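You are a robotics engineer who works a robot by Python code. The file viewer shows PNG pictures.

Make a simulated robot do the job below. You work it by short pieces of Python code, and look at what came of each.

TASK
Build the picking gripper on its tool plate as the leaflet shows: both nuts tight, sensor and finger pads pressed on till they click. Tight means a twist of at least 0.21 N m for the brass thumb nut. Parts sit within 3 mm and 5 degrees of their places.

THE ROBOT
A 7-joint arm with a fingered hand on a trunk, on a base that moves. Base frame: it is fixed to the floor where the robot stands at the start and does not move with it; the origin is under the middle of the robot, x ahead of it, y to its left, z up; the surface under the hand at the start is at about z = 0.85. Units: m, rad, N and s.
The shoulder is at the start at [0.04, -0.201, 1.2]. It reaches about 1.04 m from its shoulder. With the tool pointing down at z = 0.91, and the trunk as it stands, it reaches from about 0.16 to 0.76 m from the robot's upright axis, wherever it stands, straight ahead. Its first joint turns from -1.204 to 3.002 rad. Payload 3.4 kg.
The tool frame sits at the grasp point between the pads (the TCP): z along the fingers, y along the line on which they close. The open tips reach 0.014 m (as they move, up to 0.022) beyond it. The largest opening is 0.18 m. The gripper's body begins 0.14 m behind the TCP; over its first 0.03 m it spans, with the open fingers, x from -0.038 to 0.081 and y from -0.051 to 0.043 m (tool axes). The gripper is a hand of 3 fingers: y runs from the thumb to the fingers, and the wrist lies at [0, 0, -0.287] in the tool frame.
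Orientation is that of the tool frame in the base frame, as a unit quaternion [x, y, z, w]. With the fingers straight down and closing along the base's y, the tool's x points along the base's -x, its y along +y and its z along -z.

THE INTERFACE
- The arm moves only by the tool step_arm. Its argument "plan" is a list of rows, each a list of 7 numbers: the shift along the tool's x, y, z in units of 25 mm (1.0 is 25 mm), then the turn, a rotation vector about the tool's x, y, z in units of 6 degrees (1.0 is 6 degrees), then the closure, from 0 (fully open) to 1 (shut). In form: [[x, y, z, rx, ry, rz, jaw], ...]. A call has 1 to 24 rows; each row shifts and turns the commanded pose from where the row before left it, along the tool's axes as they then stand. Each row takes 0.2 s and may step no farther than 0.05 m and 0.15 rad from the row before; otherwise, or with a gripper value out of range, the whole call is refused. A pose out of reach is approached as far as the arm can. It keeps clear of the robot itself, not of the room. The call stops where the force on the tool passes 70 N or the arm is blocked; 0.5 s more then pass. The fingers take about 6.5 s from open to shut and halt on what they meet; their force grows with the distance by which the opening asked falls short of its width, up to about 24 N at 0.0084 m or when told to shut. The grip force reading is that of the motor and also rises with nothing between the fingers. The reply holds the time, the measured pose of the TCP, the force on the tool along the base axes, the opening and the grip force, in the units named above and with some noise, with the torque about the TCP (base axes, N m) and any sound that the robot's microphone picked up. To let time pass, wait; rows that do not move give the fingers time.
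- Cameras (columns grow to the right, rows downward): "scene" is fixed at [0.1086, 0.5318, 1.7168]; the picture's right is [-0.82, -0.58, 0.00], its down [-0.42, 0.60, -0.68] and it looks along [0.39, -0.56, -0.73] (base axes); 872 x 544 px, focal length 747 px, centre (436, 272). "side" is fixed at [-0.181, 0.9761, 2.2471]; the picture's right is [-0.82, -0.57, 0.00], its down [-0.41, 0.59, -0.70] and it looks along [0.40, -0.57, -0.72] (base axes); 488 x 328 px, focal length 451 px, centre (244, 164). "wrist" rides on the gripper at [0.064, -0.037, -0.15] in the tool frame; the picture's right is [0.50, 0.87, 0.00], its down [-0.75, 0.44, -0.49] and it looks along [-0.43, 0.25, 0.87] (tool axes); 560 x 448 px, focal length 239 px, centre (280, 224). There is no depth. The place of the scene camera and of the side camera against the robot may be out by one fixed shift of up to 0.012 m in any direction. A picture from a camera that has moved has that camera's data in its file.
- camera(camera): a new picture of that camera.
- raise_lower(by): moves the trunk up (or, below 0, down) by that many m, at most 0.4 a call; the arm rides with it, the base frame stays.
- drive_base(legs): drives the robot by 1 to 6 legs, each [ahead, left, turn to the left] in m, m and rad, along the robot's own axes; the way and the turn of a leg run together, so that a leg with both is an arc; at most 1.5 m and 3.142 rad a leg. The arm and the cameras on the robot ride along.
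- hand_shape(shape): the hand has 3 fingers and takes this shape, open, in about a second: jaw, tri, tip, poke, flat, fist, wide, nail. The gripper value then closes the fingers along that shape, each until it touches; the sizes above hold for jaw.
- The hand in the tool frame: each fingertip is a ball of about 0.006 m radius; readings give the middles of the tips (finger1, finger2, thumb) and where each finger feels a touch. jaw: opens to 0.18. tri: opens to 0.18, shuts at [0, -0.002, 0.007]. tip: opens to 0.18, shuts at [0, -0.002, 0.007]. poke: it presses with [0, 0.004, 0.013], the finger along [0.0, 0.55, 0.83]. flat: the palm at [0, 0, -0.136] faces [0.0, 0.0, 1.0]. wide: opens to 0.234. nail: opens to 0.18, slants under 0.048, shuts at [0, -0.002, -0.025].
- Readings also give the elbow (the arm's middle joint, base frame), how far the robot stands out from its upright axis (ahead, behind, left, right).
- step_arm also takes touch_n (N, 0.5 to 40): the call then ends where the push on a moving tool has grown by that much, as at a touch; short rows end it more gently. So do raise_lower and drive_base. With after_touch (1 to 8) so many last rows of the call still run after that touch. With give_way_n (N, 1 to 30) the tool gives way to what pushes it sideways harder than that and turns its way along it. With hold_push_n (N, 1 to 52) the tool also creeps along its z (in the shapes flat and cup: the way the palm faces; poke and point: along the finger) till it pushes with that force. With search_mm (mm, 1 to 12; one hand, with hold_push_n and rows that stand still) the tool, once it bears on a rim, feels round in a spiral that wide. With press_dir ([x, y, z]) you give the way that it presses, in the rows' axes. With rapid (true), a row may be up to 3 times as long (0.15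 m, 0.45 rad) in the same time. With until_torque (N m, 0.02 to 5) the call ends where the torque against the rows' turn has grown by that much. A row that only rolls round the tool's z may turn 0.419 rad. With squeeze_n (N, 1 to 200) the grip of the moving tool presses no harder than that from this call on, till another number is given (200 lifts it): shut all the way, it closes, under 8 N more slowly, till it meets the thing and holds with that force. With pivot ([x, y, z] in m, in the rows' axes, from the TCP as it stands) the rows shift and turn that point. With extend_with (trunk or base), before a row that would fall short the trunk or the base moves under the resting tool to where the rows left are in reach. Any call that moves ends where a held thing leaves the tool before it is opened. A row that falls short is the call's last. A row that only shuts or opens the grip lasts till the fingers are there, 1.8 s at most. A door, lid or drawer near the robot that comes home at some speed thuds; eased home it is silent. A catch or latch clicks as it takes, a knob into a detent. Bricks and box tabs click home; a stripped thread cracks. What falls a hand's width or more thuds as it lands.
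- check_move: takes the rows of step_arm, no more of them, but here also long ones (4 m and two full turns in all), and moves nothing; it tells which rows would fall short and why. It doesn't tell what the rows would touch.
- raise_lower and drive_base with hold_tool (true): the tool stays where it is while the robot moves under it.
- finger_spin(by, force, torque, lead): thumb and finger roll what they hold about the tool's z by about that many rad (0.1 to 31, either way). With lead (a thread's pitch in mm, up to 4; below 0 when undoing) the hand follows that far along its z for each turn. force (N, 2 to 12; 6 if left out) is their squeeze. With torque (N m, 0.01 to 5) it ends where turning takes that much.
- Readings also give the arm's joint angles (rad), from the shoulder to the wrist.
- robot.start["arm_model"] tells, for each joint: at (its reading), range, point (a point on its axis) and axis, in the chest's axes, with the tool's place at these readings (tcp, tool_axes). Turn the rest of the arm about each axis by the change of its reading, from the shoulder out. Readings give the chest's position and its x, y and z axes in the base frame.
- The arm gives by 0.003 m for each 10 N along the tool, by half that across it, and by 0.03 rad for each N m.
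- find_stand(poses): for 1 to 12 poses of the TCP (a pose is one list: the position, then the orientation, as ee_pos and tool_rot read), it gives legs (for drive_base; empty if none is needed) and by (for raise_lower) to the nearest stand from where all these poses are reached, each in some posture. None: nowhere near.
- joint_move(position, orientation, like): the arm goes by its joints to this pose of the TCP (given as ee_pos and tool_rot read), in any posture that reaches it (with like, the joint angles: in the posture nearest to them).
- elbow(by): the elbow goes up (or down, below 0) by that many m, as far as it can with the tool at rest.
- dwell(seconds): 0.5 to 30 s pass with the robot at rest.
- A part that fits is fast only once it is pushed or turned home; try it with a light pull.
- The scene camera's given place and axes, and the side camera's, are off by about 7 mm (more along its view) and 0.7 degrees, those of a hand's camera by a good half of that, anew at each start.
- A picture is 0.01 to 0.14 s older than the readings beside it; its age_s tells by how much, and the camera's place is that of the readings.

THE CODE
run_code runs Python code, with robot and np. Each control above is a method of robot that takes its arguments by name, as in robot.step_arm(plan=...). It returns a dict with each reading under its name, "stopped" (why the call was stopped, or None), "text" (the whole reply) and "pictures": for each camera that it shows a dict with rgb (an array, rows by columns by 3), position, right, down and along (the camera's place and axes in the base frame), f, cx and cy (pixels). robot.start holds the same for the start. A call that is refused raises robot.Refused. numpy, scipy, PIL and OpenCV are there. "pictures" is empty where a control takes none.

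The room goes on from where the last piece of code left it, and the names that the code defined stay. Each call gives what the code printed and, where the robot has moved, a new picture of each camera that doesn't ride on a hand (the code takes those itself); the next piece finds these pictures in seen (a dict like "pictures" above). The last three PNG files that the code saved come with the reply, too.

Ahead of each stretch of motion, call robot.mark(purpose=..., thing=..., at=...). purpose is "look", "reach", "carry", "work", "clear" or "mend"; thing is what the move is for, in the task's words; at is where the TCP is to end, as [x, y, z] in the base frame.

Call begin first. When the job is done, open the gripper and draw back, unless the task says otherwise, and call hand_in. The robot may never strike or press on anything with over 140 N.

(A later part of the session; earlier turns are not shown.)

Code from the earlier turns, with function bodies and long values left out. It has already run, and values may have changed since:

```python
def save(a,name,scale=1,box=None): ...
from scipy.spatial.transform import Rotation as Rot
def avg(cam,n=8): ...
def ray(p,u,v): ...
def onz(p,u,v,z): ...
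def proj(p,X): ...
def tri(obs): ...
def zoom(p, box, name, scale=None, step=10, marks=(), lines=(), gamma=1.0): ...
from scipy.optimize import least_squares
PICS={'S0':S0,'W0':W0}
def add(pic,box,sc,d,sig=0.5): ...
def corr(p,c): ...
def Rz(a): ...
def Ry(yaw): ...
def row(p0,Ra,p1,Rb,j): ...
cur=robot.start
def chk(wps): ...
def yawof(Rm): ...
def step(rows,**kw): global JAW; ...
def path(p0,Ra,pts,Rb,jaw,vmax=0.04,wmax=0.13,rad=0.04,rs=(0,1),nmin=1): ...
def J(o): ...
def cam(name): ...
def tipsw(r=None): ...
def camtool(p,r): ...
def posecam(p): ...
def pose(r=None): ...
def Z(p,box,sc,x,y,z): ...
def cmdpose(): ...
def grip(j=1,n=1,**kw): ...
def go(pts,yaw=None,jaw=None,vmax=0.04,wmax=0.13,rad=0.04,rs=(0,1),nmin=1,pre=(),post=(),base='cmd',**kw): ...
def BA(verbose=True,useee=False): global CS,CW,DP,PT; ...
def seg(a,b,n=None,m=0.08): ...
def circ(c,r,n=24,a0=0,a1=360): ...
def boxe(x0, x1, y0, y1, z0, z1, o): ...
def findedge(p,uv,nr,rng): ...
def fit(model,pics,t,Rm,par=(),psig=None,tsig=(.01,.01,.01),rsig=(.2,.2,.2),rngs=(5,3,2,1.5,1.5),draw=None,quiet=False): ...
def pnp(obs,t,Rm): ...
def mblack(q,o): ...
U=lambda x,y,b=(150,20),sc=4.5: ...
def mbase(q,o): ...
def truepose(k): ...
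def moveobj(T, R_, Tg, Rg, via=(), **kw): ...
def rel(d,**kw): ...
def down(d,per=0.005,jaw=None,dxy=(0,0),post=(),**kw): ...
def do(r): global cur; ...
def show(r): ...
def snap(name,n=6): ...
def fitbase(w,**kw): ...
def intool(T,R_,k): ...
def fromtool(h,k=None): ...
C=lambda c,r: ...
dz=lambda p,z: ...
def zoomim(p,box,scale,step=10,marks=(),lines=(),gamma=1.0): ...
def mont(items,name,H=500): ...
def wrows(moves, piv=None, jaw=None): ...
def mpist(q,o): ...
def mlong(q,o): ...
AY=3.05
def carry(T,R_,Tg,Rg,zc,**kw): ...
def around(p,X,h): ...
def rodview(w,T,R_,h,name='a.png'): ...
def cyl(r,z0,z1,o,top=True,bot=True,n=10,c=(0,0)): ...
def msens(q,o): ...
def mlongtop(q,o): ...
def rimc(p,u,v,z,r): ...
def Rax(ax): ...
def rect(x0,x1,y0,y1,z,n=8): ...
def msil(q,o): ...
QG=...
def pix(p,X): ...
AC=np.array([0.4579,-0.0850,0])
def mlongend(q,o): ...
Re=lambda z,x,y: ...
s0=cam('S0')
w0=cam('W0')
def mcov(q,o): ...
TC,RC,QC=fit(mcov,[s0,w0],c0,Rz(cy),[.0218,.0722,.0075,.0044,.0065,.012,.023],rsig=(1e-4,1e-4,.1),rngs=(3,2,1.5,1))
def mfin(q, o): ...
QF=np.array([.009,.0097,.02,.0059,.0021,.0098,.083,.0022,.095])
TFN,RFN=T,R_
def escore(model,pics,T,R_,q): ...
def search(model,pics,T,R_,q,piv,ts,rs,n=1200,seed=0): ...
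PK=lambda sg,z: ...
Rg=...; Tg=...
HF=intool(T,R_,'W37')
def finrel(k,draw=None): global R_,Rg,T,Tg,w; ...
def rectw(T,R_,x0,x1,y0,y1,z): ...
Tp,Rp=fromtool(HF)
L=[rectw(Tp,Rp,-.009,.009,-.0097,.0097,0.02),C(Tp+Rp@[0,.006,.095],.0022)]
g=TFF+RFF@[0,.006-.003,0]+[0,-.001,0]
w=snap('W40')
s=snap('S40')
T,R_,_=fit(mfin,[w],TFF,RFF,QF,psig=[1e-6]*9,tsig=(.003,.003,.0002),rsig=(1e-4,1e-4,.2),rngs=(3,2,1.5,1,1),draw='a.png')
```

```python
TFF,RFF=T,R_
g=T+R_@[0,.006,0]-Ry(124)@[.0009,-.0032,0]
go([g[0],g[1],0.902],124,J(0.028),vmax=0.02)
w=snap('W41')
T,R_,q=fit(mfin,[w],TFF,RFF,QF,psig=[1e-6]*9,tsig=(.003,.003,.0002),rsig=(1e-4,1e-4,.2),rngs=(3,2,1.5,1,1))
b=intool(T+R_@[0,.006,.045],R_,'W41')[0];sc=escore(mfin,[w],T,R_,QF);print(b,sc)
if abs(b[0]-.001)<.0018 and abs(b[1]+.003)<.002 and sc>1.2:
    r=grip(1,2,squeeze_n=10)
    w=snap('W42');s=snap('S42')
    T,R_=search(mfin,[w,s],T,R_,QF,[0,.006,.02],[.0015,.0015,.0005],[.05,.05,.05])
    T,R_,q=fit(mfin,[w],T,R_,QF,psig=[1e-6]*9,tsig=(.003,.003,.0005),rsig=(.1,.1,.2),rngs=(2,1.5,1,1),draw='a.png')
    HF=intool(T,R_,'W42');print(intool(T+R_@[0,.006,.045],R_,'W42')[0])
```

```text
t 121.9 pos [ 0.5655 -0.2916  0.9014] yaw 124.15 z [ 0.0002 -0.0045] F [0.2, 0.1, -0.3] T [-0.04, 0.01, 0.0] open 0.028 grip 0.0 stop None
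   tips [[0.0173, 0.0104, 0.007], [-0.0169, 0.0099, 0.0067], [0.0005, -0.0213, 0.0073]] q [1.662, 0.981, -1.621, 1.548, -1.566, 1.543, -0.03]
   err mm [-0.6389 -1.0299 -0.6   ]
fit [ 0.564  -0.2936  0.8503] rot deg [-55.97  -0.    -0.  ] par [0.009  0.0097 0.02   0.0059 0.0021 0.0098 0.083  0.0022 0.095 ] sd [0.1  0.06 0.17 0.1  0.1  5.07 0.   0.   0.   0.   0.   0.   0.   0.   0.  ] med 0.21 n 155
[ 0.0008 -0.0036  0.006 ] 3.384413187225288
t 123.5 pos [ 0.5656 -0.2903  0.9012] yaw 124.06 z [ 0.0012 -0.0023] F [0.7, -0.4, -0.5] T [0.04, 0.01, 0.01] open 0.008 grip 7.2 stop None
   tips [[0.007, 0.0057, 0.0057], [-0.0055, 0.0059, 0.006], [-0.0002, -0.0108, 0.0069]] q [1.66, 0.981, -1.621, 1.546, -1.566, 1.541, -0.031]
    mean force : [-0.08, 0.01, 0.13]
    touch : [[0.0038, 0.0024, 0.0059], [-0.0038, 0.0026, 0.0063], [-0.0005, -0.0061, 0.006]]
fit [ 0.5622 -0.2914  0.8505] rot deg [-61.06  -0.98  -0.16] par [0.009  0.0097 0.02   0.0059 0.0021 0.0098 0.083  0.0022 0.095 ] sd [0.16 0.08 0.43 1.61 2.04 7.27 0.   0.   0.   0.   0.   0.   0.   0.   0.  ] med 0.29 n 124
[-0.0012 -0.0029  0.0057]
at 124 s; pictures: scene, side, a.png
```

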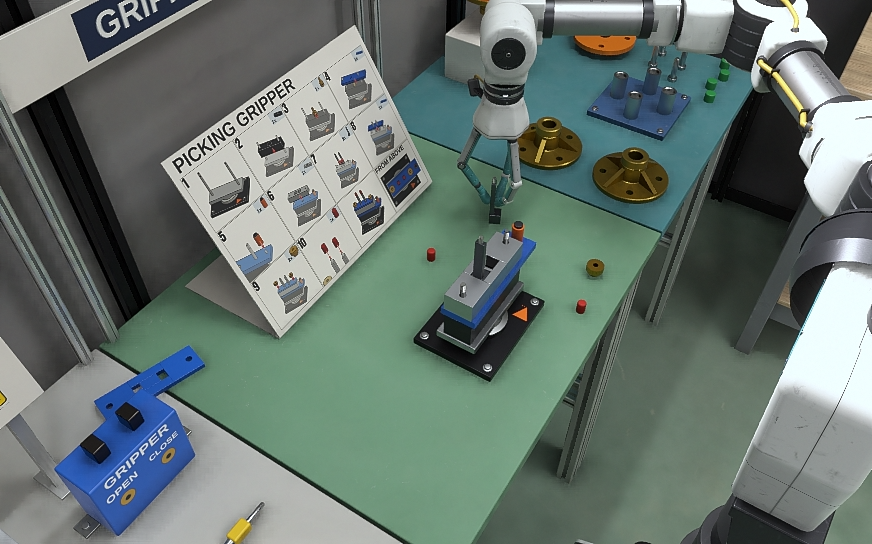

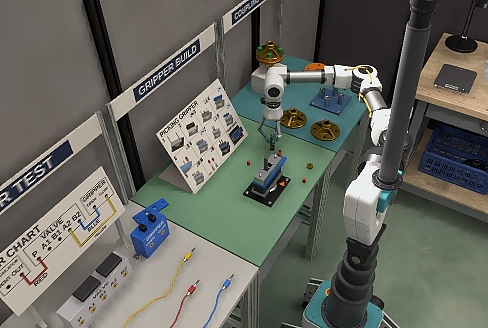

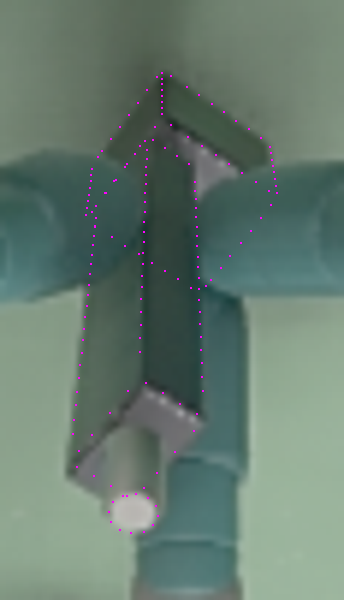

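```python
robot.mark(purpose='carry',thing='second gripper finger',at=[0.459,-0.100,1.005])
carry(T,R_,PK(-1,.987),Rz(AY+180),1.025,vmax=0.025,wmax=0.145,rad=0.05,rs=(0.12,0.92),pre=[[0,0,0,0,0,0,1]]*2)
w=snap('W43');s=snap('S43')
Tg,Rg,_=fit(msil,[w],dz(AC,.9735),Rz(AY),QG,psig=[1e-6]*9,tsig=(.002,.002,.0004),rsig=(1e-4,1e-4,.003),rngs=(3,2,1.5,1.5))
T,R_=search(mfin,[w,s],*fromtool(HF),QF,[0,.006,.045],[.001,.001,.0005],[.05,.05,.06])
T,R_,q=fit(mfin,[w,s],T,R_,QF,psig=[1e-6]*9,tsig=(.003,.003,.0005),rsig=(.1,.1,.2),rngs=(2,1.5,1,1),draw='a.png')
T,R_,q=fit(mfin,[w],T,R_,QF,psig=[1e-6]*9,tsig=(.003,.003,.0002),rsig=(.1,.1,.2),rngs=(1.5,1,1))
HF=intool(T,R_,'W43');print(intool(T+R_@[0,.006,.045],R_,'W43')[0],Rg.T@(T-Tg))
```

```text
t 128.5 pos [ 0.4591 -0.1025  1.0386] yaw 7.94 z [ 0.0194 -0.0042] F [0.3, 0.5, -1.4] T [0.0, -0.02, -0.01] open 0.0072 grip 9.9 stop None
   tips [[0.0047, 0.002, 0.0057], [-0.009, 0.0034, 0.0064], [-0.0006, -0.0089, 0.0069]] q [1.95, 0.724, -1.613, 1.864, -1.325, 1.658, 2.576]
    touch : [[0.0025, -0.0006, 0.0053], [-0.0069, -0.0003, 0.0069], [-0.0018, -0.0061, 0.0065]]
   err mm [ 1.3677 -0.856   0.3102]
fit [ 0.4573 -0.0853  0.9731] rot deg [ 2.95  0.   -0.  ] par [ 0.0218  0.0722  0.0295  0.0044  0.0101  0.0024  0.0229 -0.0229 -0.0024] sd [0.05 0.05 0.16 0.1  0.1  0.95 0.   0.   0.   0.   0.   0.   0.   0.   0.  ] med 0.26 n 201
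fit [ 0.4626 -0.1026  0.9878] rot deg [174.34  -4.87   2.89] par [0.009  0.0097 0.02   0.0059 0.0021 0.0098 0.083  0.0022 0.095 ] sd [0.1  0.12 0.11 1.94 1.62 9.26 0.   0.   0.   0.   0.   0.   0.   0.   0.  ] med 0.39 n 192
fit [ 0.4631 -0.1022  0.9878] rot deg [174.31  -4.56   2.59] par [0.009  0.0097 0.02   0.0059 0.0021 0.0098 0.083  0.0022 0.095 ] sd [ 0.14  0.11  0.2   1.91  2.05 10.45  0.    0.    0.    0.    0.    0.    0.    0.    0.  ] med 0.49 n 91
[-0.005  -0.0027  0.0056] [ 0.0049 -0.0171  0.0147]
at 128 s; pictures: scene, side, a.png
```

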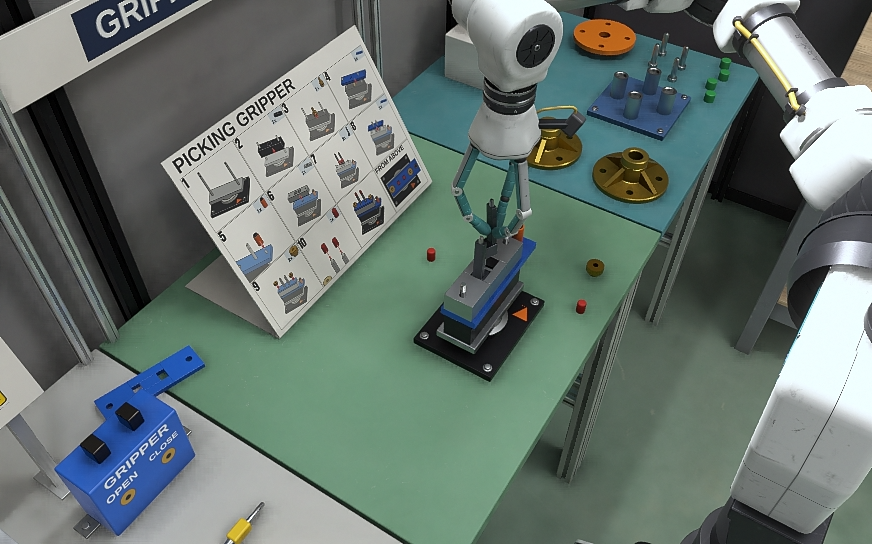

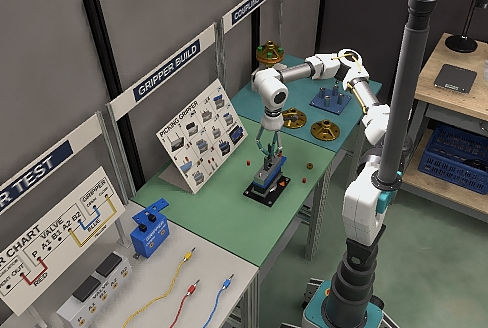

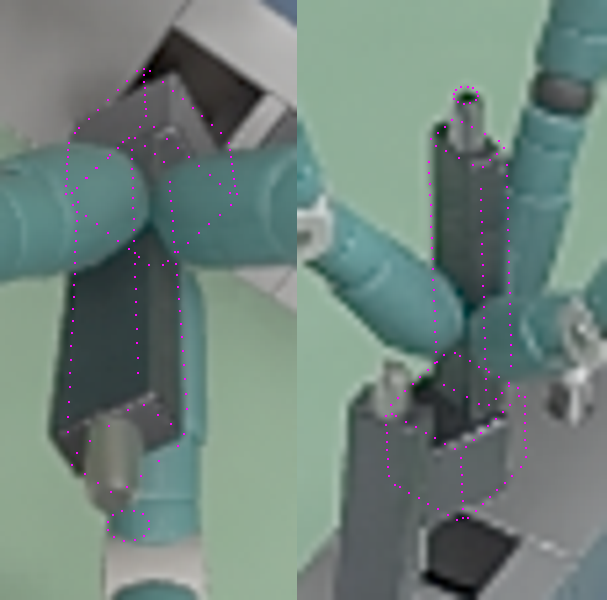

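```python
best=[]
for yw in (160,150,140):
    T1,R1=search(mfin,[w,s],np.array([.461,-.099,.9878]),Rz(yw),QF,[0,.006,.045],[.0015,.0015,.0005],[.04,.04,.08],n=1500)
    best.append((escore(mfin,[w,s],T1,R1,QF),T1,R1));print(best[-1][0],T1,Rot.from_matrix(R1).as_euler('zxy',degrees=True))
_,T,R_=max(best,key=lambda b:b[0])
T,R_,q=fit(mfin,[w,s],T,R_,QF,psig=[1e-6]*9,tsig=(.003,.003,.0005),rsig=(.1,.1,.2),rngs=(2,1.5,1,1),draw='a.png')
T,R_,q=fit(mfin,[w],T,R_,QF,psig=[1e-6]*9,tsig=(.003,.003,.0002),rsig=(.1,.1,.2),rngs=(1.5,1,1))
HF=intool(T,R_,'W43');print(intool(T+R_@[0,.006,.045],R_,'W43')[0],Rg.T@(T-Tg))
```

```text
3.89814411208096 [ 0.4643 -0.1013  0.988 ] [155.9654  -2.2154   2.5824]
3.5936929478250987 [ 0.4627 -0.1017  0.9875] [146.3969  -1.9613   4.2087]
3.415195823046507 [ 0.4638 -0.1035  0.9872] [140.6827  -5.167    3.6103]
fit [ 0.4644 -0.1014  0.9864] rot deg [156.4   -2.84   2.92] par [0.009  0.0097 0.02   0.0059 0.0021 0.0098 0.083  0.0022 0.095 ] sd [0.1  0.09 0.11 1.42 1.69 6.95 0.   0.   0.   0.   0.   0.   0.   0.   0.  ] med 0.38 n 239
fit [ 0.4636 -0.1013  0.9864] rot deg [158.1   -2.83   3.14] par [0.009  0.0097 0.02   0.0059 0.0021 0.0098 0.083  0.0022 0.095 ] sd [0.13 0.11 0.2  1.71 1.91 7.17 0.   0.   0.   0.   0.   0.   0.   0.   0.  ] med 0.3 n 104
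[-0.0042 -0.0028  0.007 ] [ 0.0054 -0.0164  0.0133]
at 128 s; pictures: a.png
```

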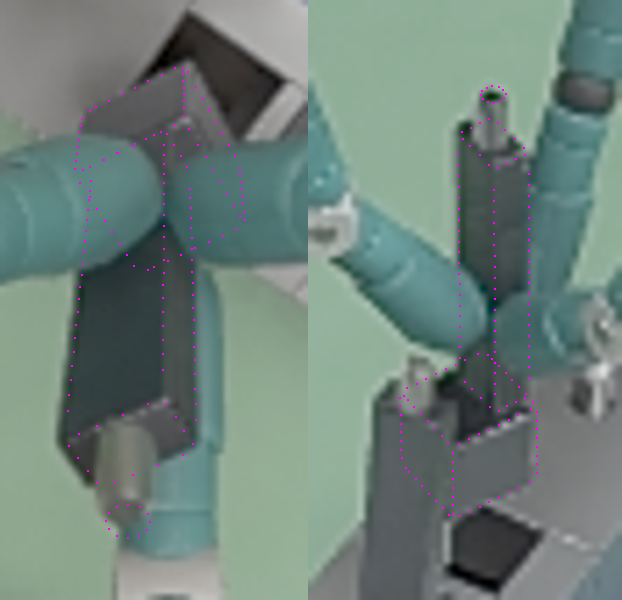

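```python
mont([(w,(255,165,305,255),dict(gamma=.55)),(s,(470,195,510,260),dict(gamma=.5))],'a.png',900)
```

```text
at 128 s; pictures: a.png
```

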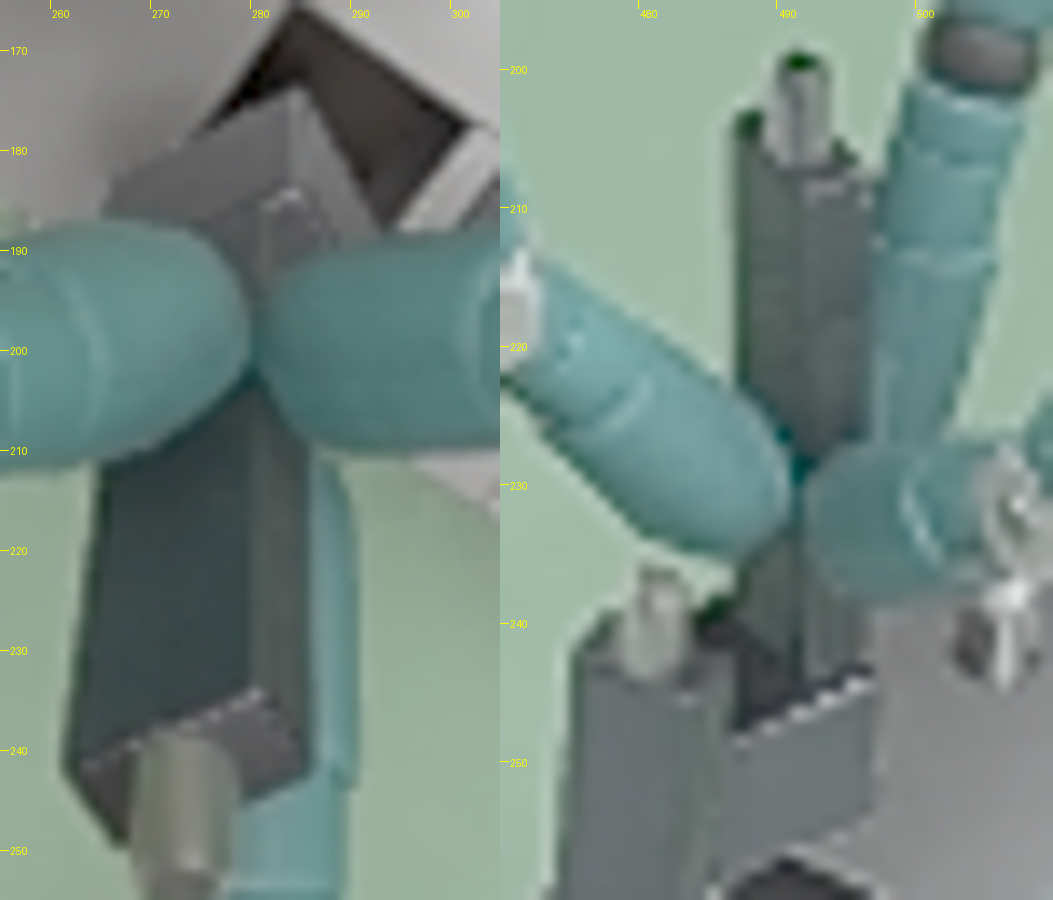

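```python
Uw=lambda x,y:(255+x/10,165+y/10);Us=lambda x,y:(470+x/13.846,195+y/13.846)
fx,fy,fh,bx,b0,b1,bh,pr,ph=QF
ow=[(w,(fx,fy,0),Uw(300,84)),(w,(-fx,fy,0),Uw(112,180)),(w,(fx,fy,fh),Uw(296,195)),(w,(bx,b1,bh),Uw(258,690)),(w,(-bx,b1,bh),Uw(63,770)),(w,(bx,b0,bh),Uw(312,770)),(w,(-bx,b0,bh),Uw(115,852))]
os_=[(s,(fx,-fy,fh),Us(238,742)),(s,(fx,fy,fh),Us(372,680)),(s,(fx,fy,0),Us(372,822)),(s,(0,.006,ph),Us(300,70)),(s,(bx,b0,bh),Us(308,197)),(s,(-bx,b0,bh),Us(232,118))]
T2,R2=pnp(ow+os_,T,R_);print([np.round(proj(p,R2@np.array(X)+T2)-uv,1) for p,X,uv in ow+os_])
pnp(ow,T,R_)
T3,R3,q=fit(mfin,[cam('W35'),cam('W34')],TFN,RFN,QF,psig=[.001]*9,tsig=(.003,.003,.0002),rsig=(1e-4,1e-4,.2),rngs=(2,1.5,1,1))
T3,R3,q=fit(mfin,[cam('W41'),cam('W40')],TFF,RFF,QF,psig=[.001]*9,tsig=(.003,.003,.0002),rsig=(1e-4,1e-4,.2),rngs=(2,1.5,1,1))
```

```text
pnp [ 0.4641 -0.1009  0.986 ] [154.8   -2.28   3.51] rms 0.7685888098043496
[array([-0.3,  1. ]), array([ 0.3, -0.1]), array([0.1, 0.1]), array([-1.2,  0. ]), array([ 0.6, -1.1]), array([-0.8,  1.2]), array([ 1.6, -0.5]), array([-1.3,  0.3]), array([ 1.1, -0.8]), array([ 1.1, -0.7]), array([ 0.1, -0.9]), array([-0.5,  0.5]), array([0.2, 1.1])]
pnp [ 0.4623 -0.1023  0.992 ] [154.81  -1.65   2.43] rms 0.617766426346427
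fit [ 0.4664 -0.3253  0.8503] rot deg [-46.3  -0.   -0. ] par [0.0094 0.0094 0.0203 0.0065 0.0017 0.0092 0.0843 0.0021 0.0945] sd [0.14 0.07 0.19 0.1  0.1  5.38 0.09 0.07 0.35 0.07 0.1  0.08 0.28 0.06 0.26] med 0.32 n 303
fit [ 0.5641 -0.2931  0.8503] rot deg [-53.92  -0.    -0.  ] par [0.0093 0.0094 0.0202 0.0065 0.0018 0.0093 0.0843 0.002  0.0947] sd [0.13 0.08 0.19 0.1  0.1  5.07 0.1  0.06 0.35 0.07 0.1  0.08 0.28 0.06 0.27] med 0.31 n 309
at 128 s; pictures: none, as the robot has not moved
```

```python
QF=np.array([.0094,.0094,.0203,.0065,.0018,.0094,.0843,.0021,.0946]);fx,fy,fh,bx,b0,b1,bh,pr,ph=QF
ow=[(w,(fx,fy,0),Uw(300,84)),(w,(-fx,fy,0),Uw(112,180)),(w,(fx,fy,fh),Uw(296,195)),(w,(bx,b1,bh),Uw(258,690)),(w,(-bx,b1,bh),Uw(63,770)),(w,(bx,b0,bh),Uw(312,770)),(w,(-bx,b0,bh),Uw(115,852))]
os_=[(s,(fx,-fy,fh),Us(238,742)),(s,(fx,fy,fh),Us(372,680)),(s,(fx,fy,0),Us(372,822)),(s,(0,.0056,ph),Us(300,70)),(s,(bx,b0,bh),Us(308,197)),(s,(-bx,b0,bh),Us(232,118))]
T,R_=pnp(ow+os_,T2,R2)
T,R_,q=fit(mfin,[w],T,R_,QF,psig=[1e-6]*9,tsig=(.003,.003,.0004),rsig=(.1,.1,.2),rngs=(1.5,1,1))
HF=intool(T,R_,'W43')
moveobj(T,R_,PK(-1,.978)+[-.0004,-.0002,0],Rz(AY+180),vmax=0.005,wmax=0.1)
w=snap('W44');s=snap('S44')
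Tg,Rg,_=fit(msil,[w],dz(AC,.9735),Rz(AY),QG,psig=[1e-6]*9,tsig=(.002,.002,.0004),rsig=(1e-4,1e-4,.003),rngs=(3,2,1.5,1.5))
Tp,Rp=fromtool(HF);print(Rg.T@(Tp-Tg),Rot.from_matrix(Rp).as_euler('zxy',degrees=True))
L=[rectw(Tp,Rp,-fx,fx,-fy,fy,0),rectw(Tp,Rp,-bx,bx,b0,b1,bh)]
mont([(w,(255,165,305,255),dict(gamma=.6)),(w,(255,165,305,255),dict(gamma=.6,lines=L+[rectw(Tg,Rg,-.0101,.0101,-.0229,-.0024,0)])),(s,(470,205,510,270),dict(gamma=.5,lines=L))],'a.png',720)
```

```text
pnp [ 0.4644 -0.1011  0.9851] [155.19  -2.05   3.09] rms 0.48268501112063067
fit [ 0.464  -0.1015  0.9853] rot deg [158.35  -2.52   3.23] par [0.0094 0.0094 0.0203 0.0065 0.0018 0.0094 0.0843 0.0021 0.0946] sd [0.15 0.11 0.34 1.68 2.14 6.68 0.   0.   0.   0.   0.   0.   0.   0.   0.  ] med 0.2 n 122
t 130.3 pos [ 0.4521 -0.1036  1.0304] yaw 32.58 z [0.0484 0.0603] F [0.1, -0.5, -1.4] T [0.02, -0.01, 0.0] open 0.0065 grip 10.2 stop None
   tips [[0.0063, 0.0022, 0.006], [-0.0081, 0.0035, 0.0073], [-0.0006, -0.0089, 0.0069]] q [1.897, 0.792, -1.557, 1.936, -1.356, 1.616, 2.161]
    touch : [[0.0024, 0.0003, 0.0063], [-0.0049, 0.0005, 0.0073], [-0.002, -0.006, 0.0073]]
   err mm [ 1.1223 -0.41   -0.0261]
fit [ 0.4574 -0.085   0.973 ] rot deg [ 3.19  0.   -0.  ] par [ 0.0218  0.0722  0.0295  0.0044  0.0101  0.0024  0.0229 -0.0229 -0.0024] sd [0.04 0.05 0.14 0.1  0.1  0.76 0.   0.   0.   0.   0.   0.   0.   0.   0.  ] med 0.25 n 229
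[-0.0005 -0.0127  0.0045] [-176.9696   -0.4184    0.219 ]
at 130 s; pictures: scene, side, a.png
```

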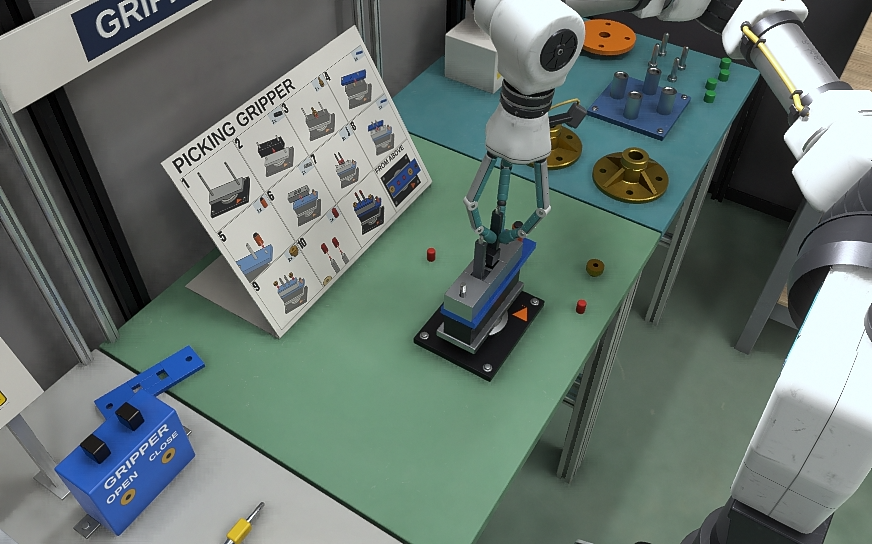

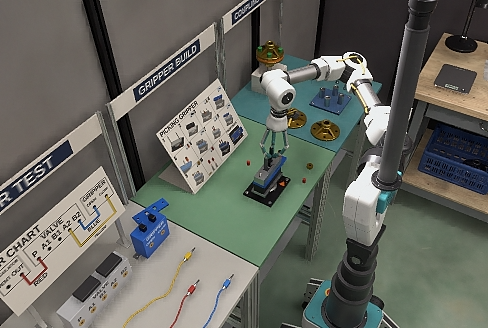

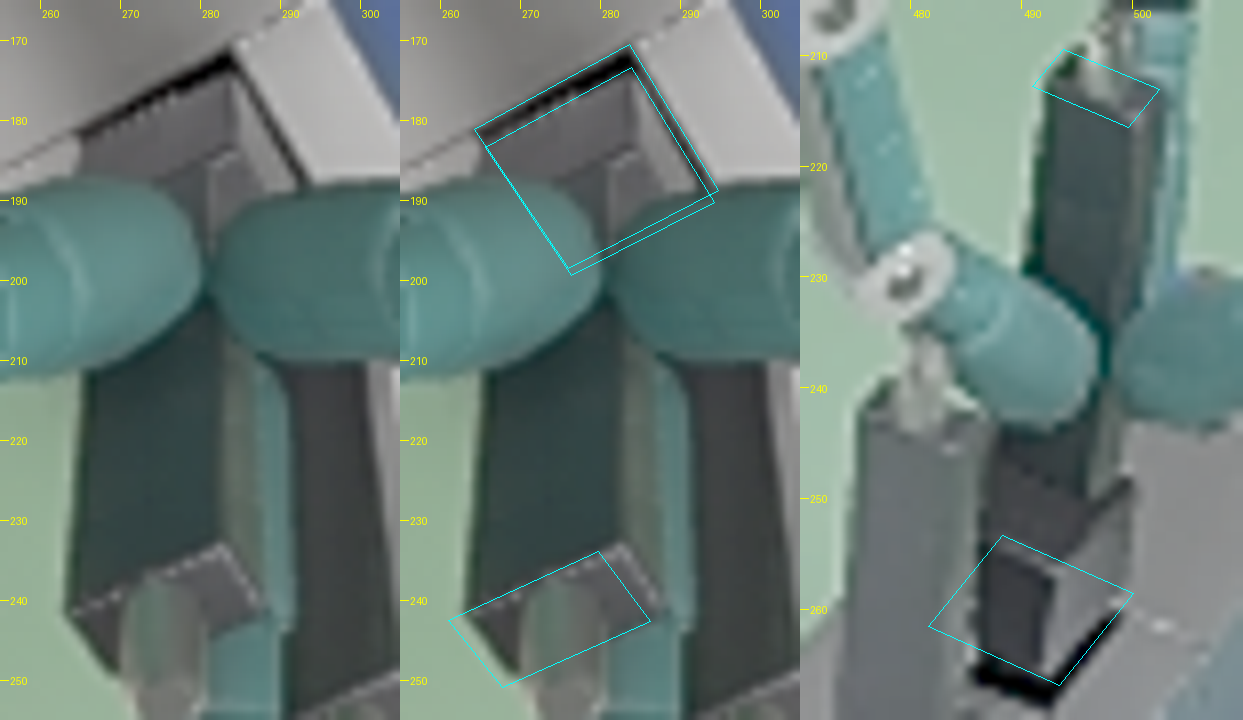

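```python
def fingrid(k,angs=(30,150,270)):
    p,Rm=pose(PICS[k]['r']);L=[]
    for a in angs:
        d=np.array([np.cos(np.radians(a)),np.sin(np.radians(a)),0])
        for r_ in (0,.02,.04,.06): L.append([p+Rm@(d*r_+[0,0,z]) for z in(.01,-.09)])
        for z in (.01,-.01,-.03,-.05,-.07,-.09): L.append([p+Rm@(d*r_+[0,0,z]) for r_ in(0,.06)])
    return L
mont([(s,(455,150,560,275),dict(gamma=.6,lines=fingrid('S44',(30,)))),(w,(230,180,350,340),dict(gamma=.6))],'a.png',800)
```

```text
at 130 s; pictures: a.png
```

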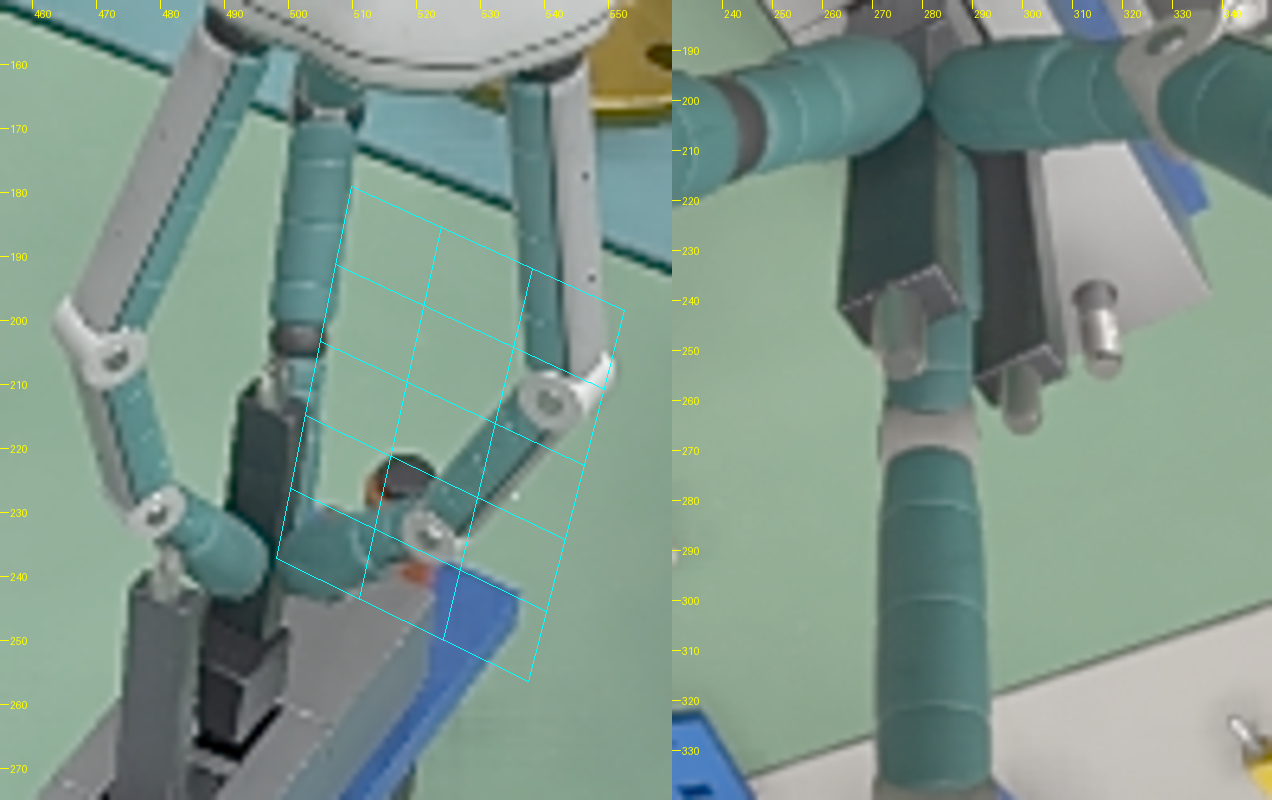

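```python
r=step(wrows([(0,0,-.002),(0,0,-.002),(0,0,-.0025),(0,0,-.0025)]+[(0,0,-.0007,0,0,-4)]*3+[(0,0,-.003)]*6,Tp+Rp@[0,.004,.045]),touch_n=4)
w=snap('W45');s=snap('S45');print(fromtool(HF)[0])
mont([(w,(240,165,330,285),dict(gamma=.6)),(s,(460,205,530,290),dict(gamma=.5))],'a.png',560)
```

```text
t 133.3 pos [ 0.452  -0.1018  1.0094] yaw 21.00 z [0.0545 0.0502] F [2.3, 0.5, -2.7] T [-0.03, -0.01, 0.03] open 0.0068 grip 9.9 stop stopped in row 13: the force on the tool changed by as much as was asked; the commanded pose now lies on the row's line, as far along as the tool got
   tips [[0.0071, 0.0016, 0.0062], [-0.0061, 0.0049, 0.0075], [-0.0006, -0.0089, 0.0069]] q [1.881, 0.791, -1.592, 1.96, -1.395, 1.576, 2.379]
    touch : [[0.0017, 0.0014, 0.0056], [-0.0056, 0.0023, 0.0063], [-0.0011, -0.0053, 0.007]]
[ 0.4583 -0.0971  0.9565]
at 133 s; pictures: scene, side, a.png
```

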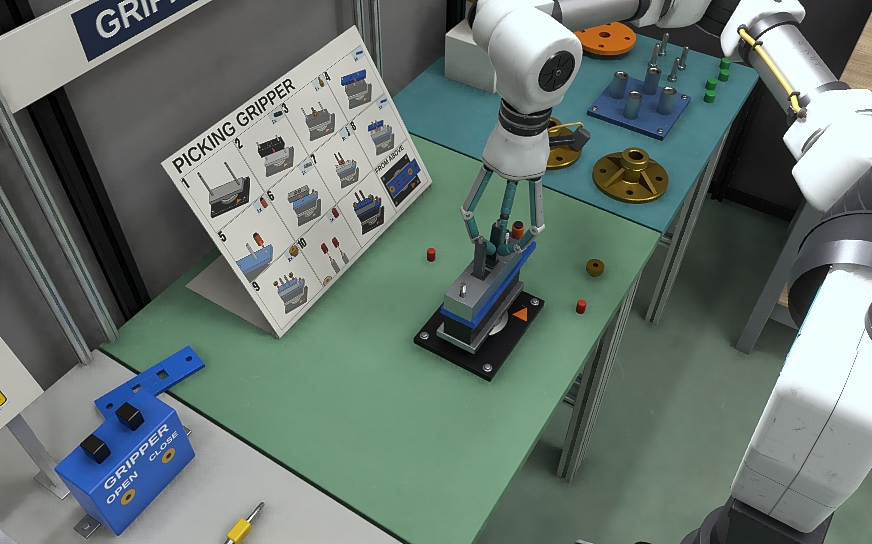

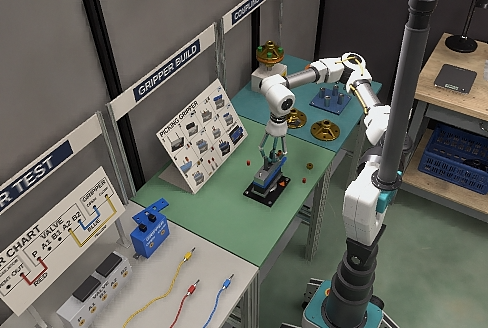

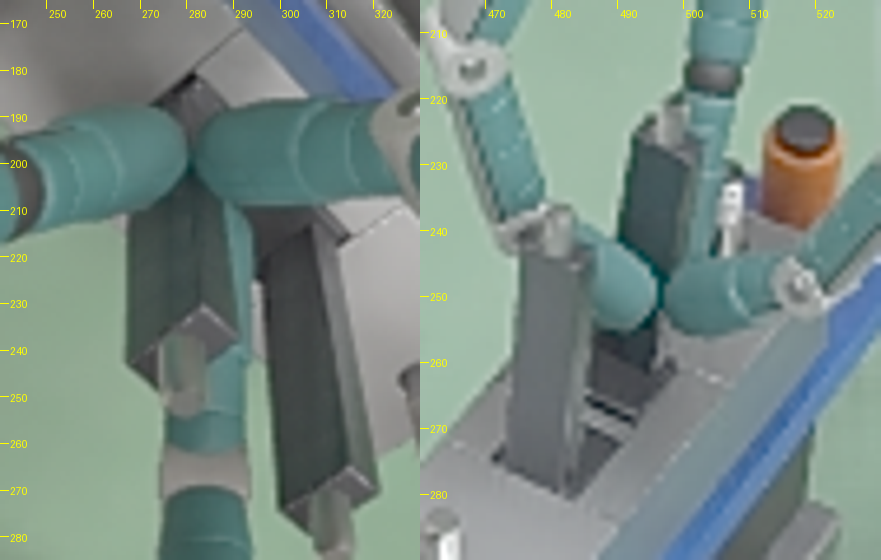

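```python
robot.mark(purpose='clear',thing='second gripper finger',at=[0.457,-0.103,1.1])
step([[0,0,0,0,0,0,J(0.022)]]+wrows([(.002,-.0005,0)]*2,jaw=J(0.034)),squeeze_n=200)
w=snap('W46');s=snap('S46')
tops=[PK(sg,1.047)+Rz(AY)@[0,sg*.0056,0] for sg in(1,-1)]
mont([(w,(240,165,330,295),dict(gamma=.6,lines=[C(t,.0021) for t in tops])),(s,(460,205,530,290),dict(gamma=.5,lines=[C(t,.0021) for t in tops]))],'a.png',560)
def P7(p,y): return [float(x) for x in p]+[float(x) for x in Rot.from_matrix(Ry(y) if np.isscalar(y) else y).as_quat()]
pc_=[P7([.76,.278,.863],77),P7([.76,.278,1.05],77)]
pa_=[P7([.447,-.085,1.08],93),P7([.447,-.085,.98],93),P7([.368,-.279,.865],90),P7([.349,-.196,.865],90),P7([.597,-.152,.865],90)]
print(robot.find_stand(poses=pc_)['text']);print(robot.find_stand(poses=pc_+pa_)['text'])
d=avg('side',8);zoom(d,(0,0,488,328),'b.png',3,step=50,gamma=.7)
```

```text
t 135.1 pos [ 0.4537 -0.1029  1.0107] yaw 20.97 z [0.0564 0.0509] F [-0.4, -0.6, -0.2] T [-0.02, -0.04, -0.02] open 0.0339 grip 0.1 stop None
   tips [[0.0199, 0.0116, 0.0072], [-0.0197, 0.0124, 0.0066], [-0.0001, -0.0235, 0.0072]] q [1.88, 0.791, -1.592, 1.948, -1.395, 1.578, 2.368]
legs: [[0.15, 0.075, 0.0], [0.0, 0.0, 0.524]]
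by: 0.0
legs: [[0.075, 0.15, 0.0], [0.0, 0.0, 0.524]]
by: 0.0
at 135 s; pictures: scene, side, a.png, b.png
```

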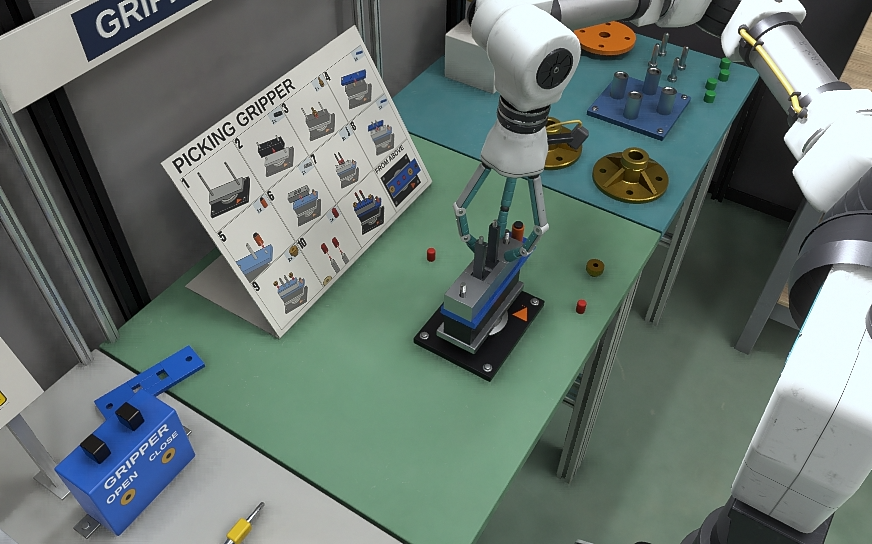

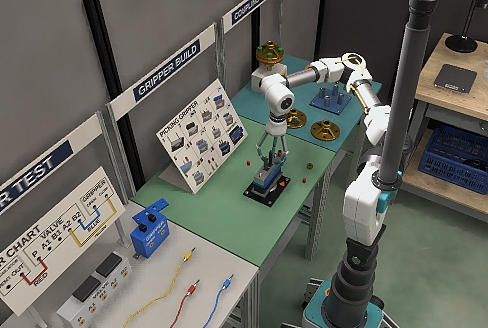

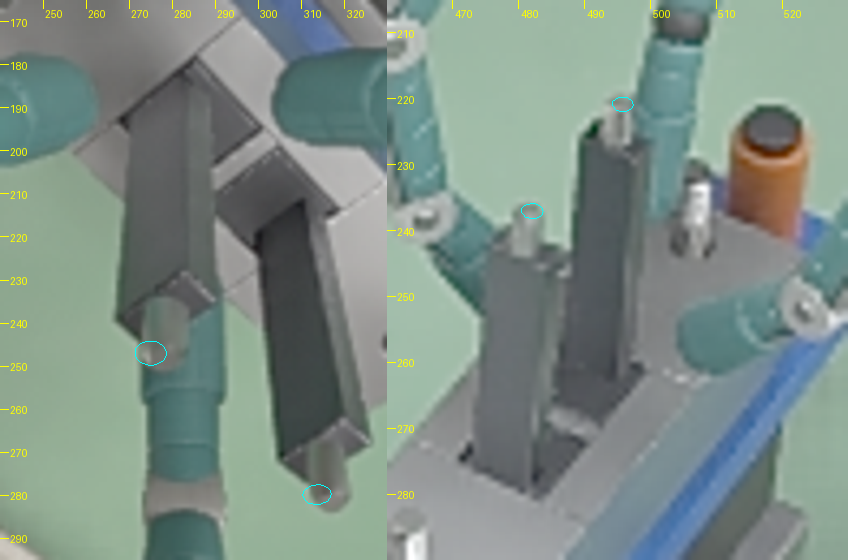

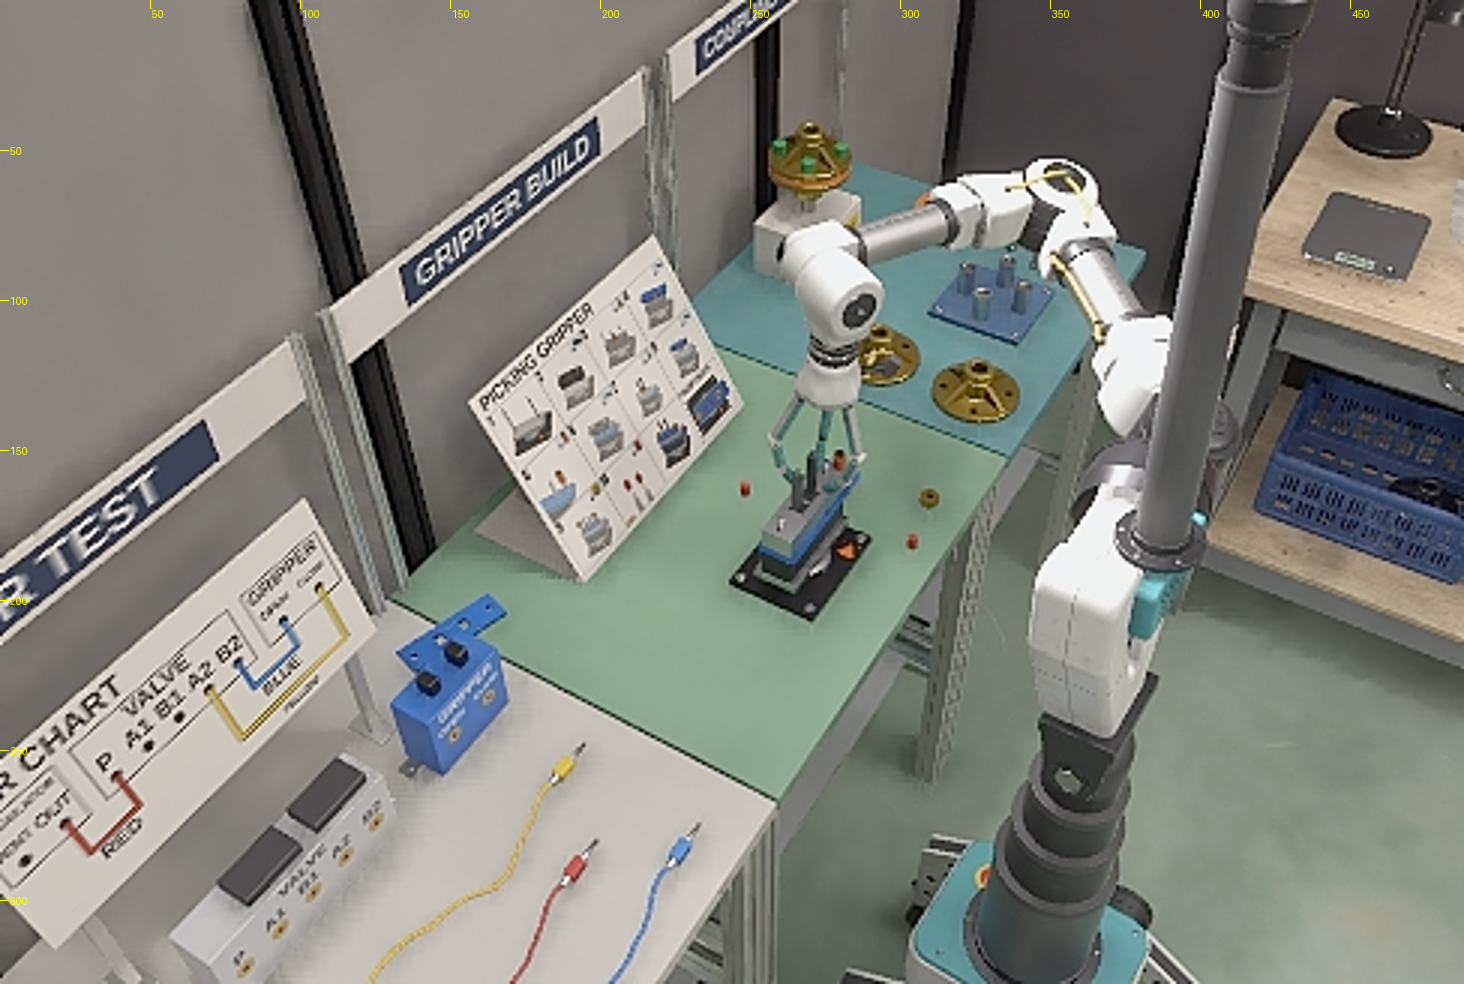

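```python
print('legs',onz(s0,567,480,0),onz(s0,655,322,0),onz(d,310,260,0))
print('wheels',onz(cam('W5'),400,168,.06),onz(cam('W0'),430,50,.06),onz(cam('W0'),467,3,.06),onz(cam('W1'),458,124,.06),onz(cam('W1'),390,202,.06))
print('base corner',onz(cam('W5'),362,158,.25),onz(cam('W5'),407,198,.25),onz(d,328,280,.25),onz(d,303,312,.25),onz(d,311,279,.2))
print('table edge',onz(s0,660,233,.85),onz(s0,473,543,.85),'gap',onz(s0,402,543,.85),onz(s0,100,347,.85),onz(s0,165,391,.85))
print('box',tri([(s0,45+750/5,335+603/5),(w0,310+563/5,100+963/5)]),onz(s0,45+367/5,335+1005/5,.85),[onz(s0,45+652/5,335+378/5,z) for z in(.94,.96)],onz(s0,45+482/5,335+268/5,.95))
print('post',onz(s0,85,362,.85),onz(s0,112,340,.85),'chart',onz(s0,62,499,.85),tri([(s0,43,392),(d,125.5,210)]))
AM=robot.start['arm_model']
def fk(q,all_=False):
    M=np.eye(4);P=[]
    for a,p0,ax,qi in zip(AM['at'],AM['point'],AM['axis'],q):
        P.append((M@np.r_[p0,1])[:3]);Rj=Rot.from_rotvec(np.array(ax)*(qi-a)).as_matrix();A=np.eye(4);A[:3,:3]=Rj;A[:3,3]=p0-Rj@p0;M=M@A
    return (M@np.r_[AM['tcp'],1])[:3],M[:3,:3]@np.array(AM['tool_axes']).T,np.array(P)
CP=np.array(cur['chest position']);CR=np.array(cur['chest axes']).T
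p,Rm,_=fk(cur['joint angles']);print(CP+CR@p,cur['ee_pos'])
def ik(p,Rm,base,q0):
    Rb=Rz(base[2]);cp=np.r_[base[:2],0]+Rb@CP;cr=Rb@CR;lo,hi=np.array(AM['range']).T
    def f(q):
        a,b,_=fk(q);return np.r_[(cp+cr@a-p)*100,Rot.from_matrix(cr@b@Rm.T).as_rotvec()*30,(q-q0)*[.05,.01,.05,.01,.01,.01,.001]]
    s=least_squares(f,np.clip(q0,lo+.01,hi-.01),bounds=(lo,hi));return np.round(s.x,2),np.round(np.linalg.norm(s.fun[:6]),3)
for b in (40,45,50,55,60): print(b,ik([.76,.278,.863],Ry(77),[0,0,b],np.array([1.6,.4,-1.55,1.2,-1.57,1.57,1.])),ik([.76,.278,1.05],Ry(77),[0,0,b],np.array([1.6,.4,-1.55,1.2,-1.57,1.57,1.])))
```

```text
legs [ 0.344  -0.3957  0.    ] [ 0.3755 -1.002   0.    ] [ 0.3155 -0.3986  0.    ]
wheels [-0.2206 -0.1778  0.06  ] [-0.0007  0.2581  0.06  ] [-0.1773  0.2677  0.06  ] [-0.2528 -0.2279  0.06  ] [-0.2551  0.1914  0.06  ]
base corner [ 0.0481 -0.1134  0.25  ] [-0.2349 -0.0967  0.25  ] [ 0.1315 -0.1963  0.25  ] [0.1496 0.0202 0.25  ] [ 0.2127 -0.1813  0.2   ]
table edge [ 0.319  -0.4279  0.85  ] [0.2822 0.203  0.85  ] gap [0.3512 0.2523 0.85  ] [0.8826 0.2749 0.85  ] [0.7474 0.2713 0.85  ]
box (array([0.6377, 0.3164, 0.8526]), [array([-0.3, -0.2]), array([ 0.1, -0.2])]) [0.6321 0.4426 0.85  ] [array([0.6498, 0.3106, 0.94  ]), array([0.636 , 0.3164, 0.96  ])] [0.7009 0.3164 0.95  ]
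post [0.8778 0.3044 0.85  ] [0.879  0.2566 0.85  ] chart [0.7268 0.4524 0.85  ] (array([0.723 , 0.4072, 1.0171]), [array([2.7, 8.3]), array([-0.9, -2.6])])
[ 0.4521 -0.0984  1.0129] [0.4537, -0.1029, 1.0107]
40 (array([ 1.57,  0.4 , -1.56,  0.42, -1.59,  1.51,  0.95]), np.float64(0.0)) (array([ 1.83,  0.31, -1.53,  0.24, -1.63,  1.77,  0.86]), np.float64(0.0))
45 (array([ 1.57,  0.58, -1.56,  0.6 , -1.58,  1.51,  1.03]), np.float64(0.0)) (array([ 1.82,  0.52, -1.5 ,  0.48, -1.64,  1.79,  0.97]), np.float64(0.0))
50 (array([ 1.56,  0.74, -1.56,  0.73, -1.58,  1.5 ,  1.09]), np.float64(0.0)) (array([ 1.82,  0.68, -1.48,  0.63, -1.65,  1.8 ,  1.04]), np.float64(0.0))
55 (array([ 1.56,  0.89, -1.57,  0.83, -1.57,  1.49,  1.13]), np.float64(0.0)) (array([ 1.82,  0.84, -1.47,  0.75, -1.66,  1.82,  1.09]), np.float64(0.0))
60 (array([ 1.56,  1.03, -1.57,  0.92, -1.56,  1.49,  1.16]), np.float64(0.0)) (array([ 1.82,  0.98, -1.45,  0.84, -1.68,  1.84,  1.13]), np.float64(0.0))
at 135 s; pictures: none, as the robot has not moved
```

```python
go([0.457,-0.103,1.11],27,lambda u:J(0.034) if u<0.6 else J(0.085),vmax=0.025,rs=(0.5,1))
robot.mark(purpose='reach',thing='blue cover plate',at=[0.76,0.278,0.863])
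r=do(robot.drive_base(legs=[[0,0,0.84]]));print(r['text'])
```

```text
t 136.9 pos [ 0.4572 -0.1035  1.111 ] yaw 26.90 z [-0.0018  0.0011] F [0.7, 0.4, -0.5] T [-0.03, -0.01, 0.03] open 0.0836 grip 0.0 stop None
   tips [[0.0422, 0.0239, 0.0074], [-0.0432, 0.024, 0.0077], [-0.0001, -0.0482, 0.0071]] q [2.002, 0.698, -1.513, 1.768, -1.237, 1.794, 2.217]
   err mm [ 0.2 -0.5  1. ]
t 139.6 pos [0.3816 0.272  1.1107] yaw 75.30 z [-0.0027 -0.0008] F [-0.4, 0.4, 0.4] T [0.0, 0.01, -0.01] open 0.0836 grip 0.1 stop None
   tips [[0.0422, 0.0239, 0.0074], [-0.0432, 0.024, 0.0077], [-0.0001, -0.0482, 0.0071]] q [2.0, 0.7, -1.513, 1.77, -1.237, 1.794, 2.215]
clock: 139.6
ee_pos: [0.3816, 0.272, 1.1107]
tool_rot: [-0.61, 0.792, 0.003, 0.0]
contact_force: [-0.4, 0.4, 0.4]
wrist_torque: [0.0, 0.01, -0.01]
opening: 0.0836
grasp_force: 0.1
shape: jaw
fingertips: [[0.0422, 0.0239, 0.0074], [-0.0432, 0.024, 0.0077], [-0.0001, -0.0482, 0.0071]]
joint angles: [2.0, 0.7, -1.513, 1.77, -1.237, 1.794, 2.215]
elbow: [0.5371, -0.033, 1.3092]
trunk travel left (down, up): [-0.305, 0.237]
robot x, y, heading: [-0.0006, 0.002, 0.841]
stands out: [0.568, 0.287, 0.27, 0.501]
chest position: [0.0191, 0.0157, 1.1986]
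chest axes: [[0.6631, 0.7451, -0.071], [-0.7469, 0.665, 0.0037], [0.0499, 0.0506, 0.9975]]
at 140 s; pictures: scene, side
```

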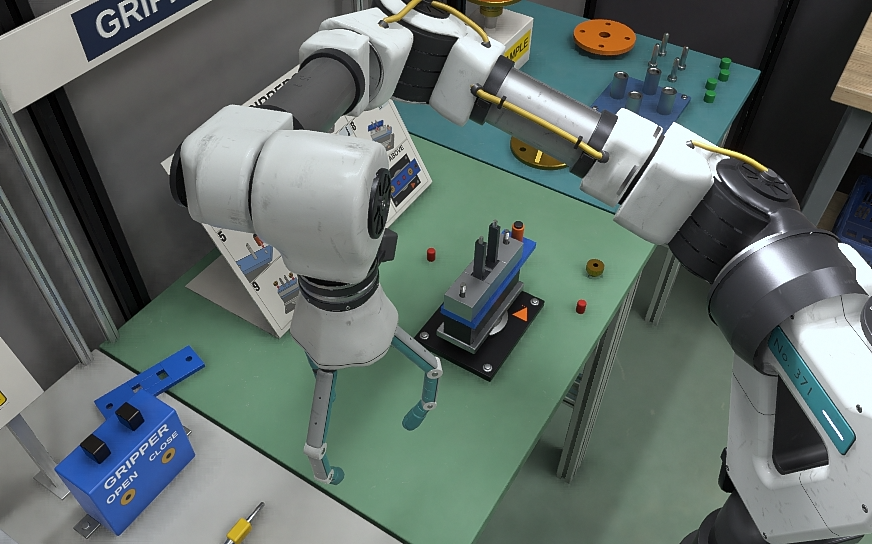

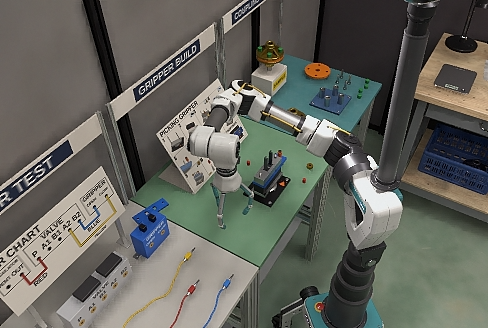

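```python
Rx=lambda a:Rot.from_euler('x',a,degrees=True).as_matrix()
RT=Ry(77)@Rx(4);g=TC+RC@[-.0115,0,0];print(g)
r=chk([([g[0],g[1],1.06],RT),([g[0],g[1],.86],RT)])
if 'would fall short' not in r:
    go([[g[0],g[1],1.08],[g[0],g[1],0.93]],RT,vmax=0.035,rad=0.07)
    w=snap('W47');s=snap('S47')
    T,R_=search(mcov,[w],TC,RC,QC,[0,0,0],[.003,.003,.001],[1e-4,1e-4,.01],n=400)
    T,R_,q=fit(mcov,[w],T,R_,QC,psig=[1e-6,1e-6,1e-6,.001,.001,.001,.001],rsig=(1e-4,1e-4,.1),rngs=(3,2,1.5,1.5))
    zoom(w,(130,40,430,300),'a.png',3.5,step=20,gamma=.7,lines=[rectw(T,R_,-.022,.022,-.072,.072,0)])
```

```text
[0.7586 0.2782 0.8579]
every row is in reach
fingertips at the last pose, as now bent (base frame): [[0.726, 0.244, 0.851], [0.745, 0.326, 0.851], [0.806, 0.269, 0.857]]
t 144.1 pos [0.7585 0.2775 0.9321] yaw 76.88 z [ 0.0672 -0.0149] F [0.4, -0.1, 0.6] T [-0.01, 0.01, 0.01] open 0.0837 grip 0.1 stop None
   tips [[0.0422, 0.0239, 0.0074], [-0.0432, 0.024, 0.0077], [-0.0001, -0.0482, 0.0071]] q [1.721, 0.723, -1.663, 0.836, -1.567, 1.552, 1.183]
   err mm [-0.1355 -0.7239  2.1   ]
fit [0.7716 0.2741 0.8589] rot deg [-12.92   0.01  -0.  ] par [0.022  0.0721 0.0065 0.0046 0.0083 0.0124 0.0245] sd [0.03 0.05 0.15 0.1  0.1  0.81 0.   0.   0.   0.05 0.06 0.08 0.08] med 0.13 n 200
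at 144 s; pictures: scene, side, a.png
```

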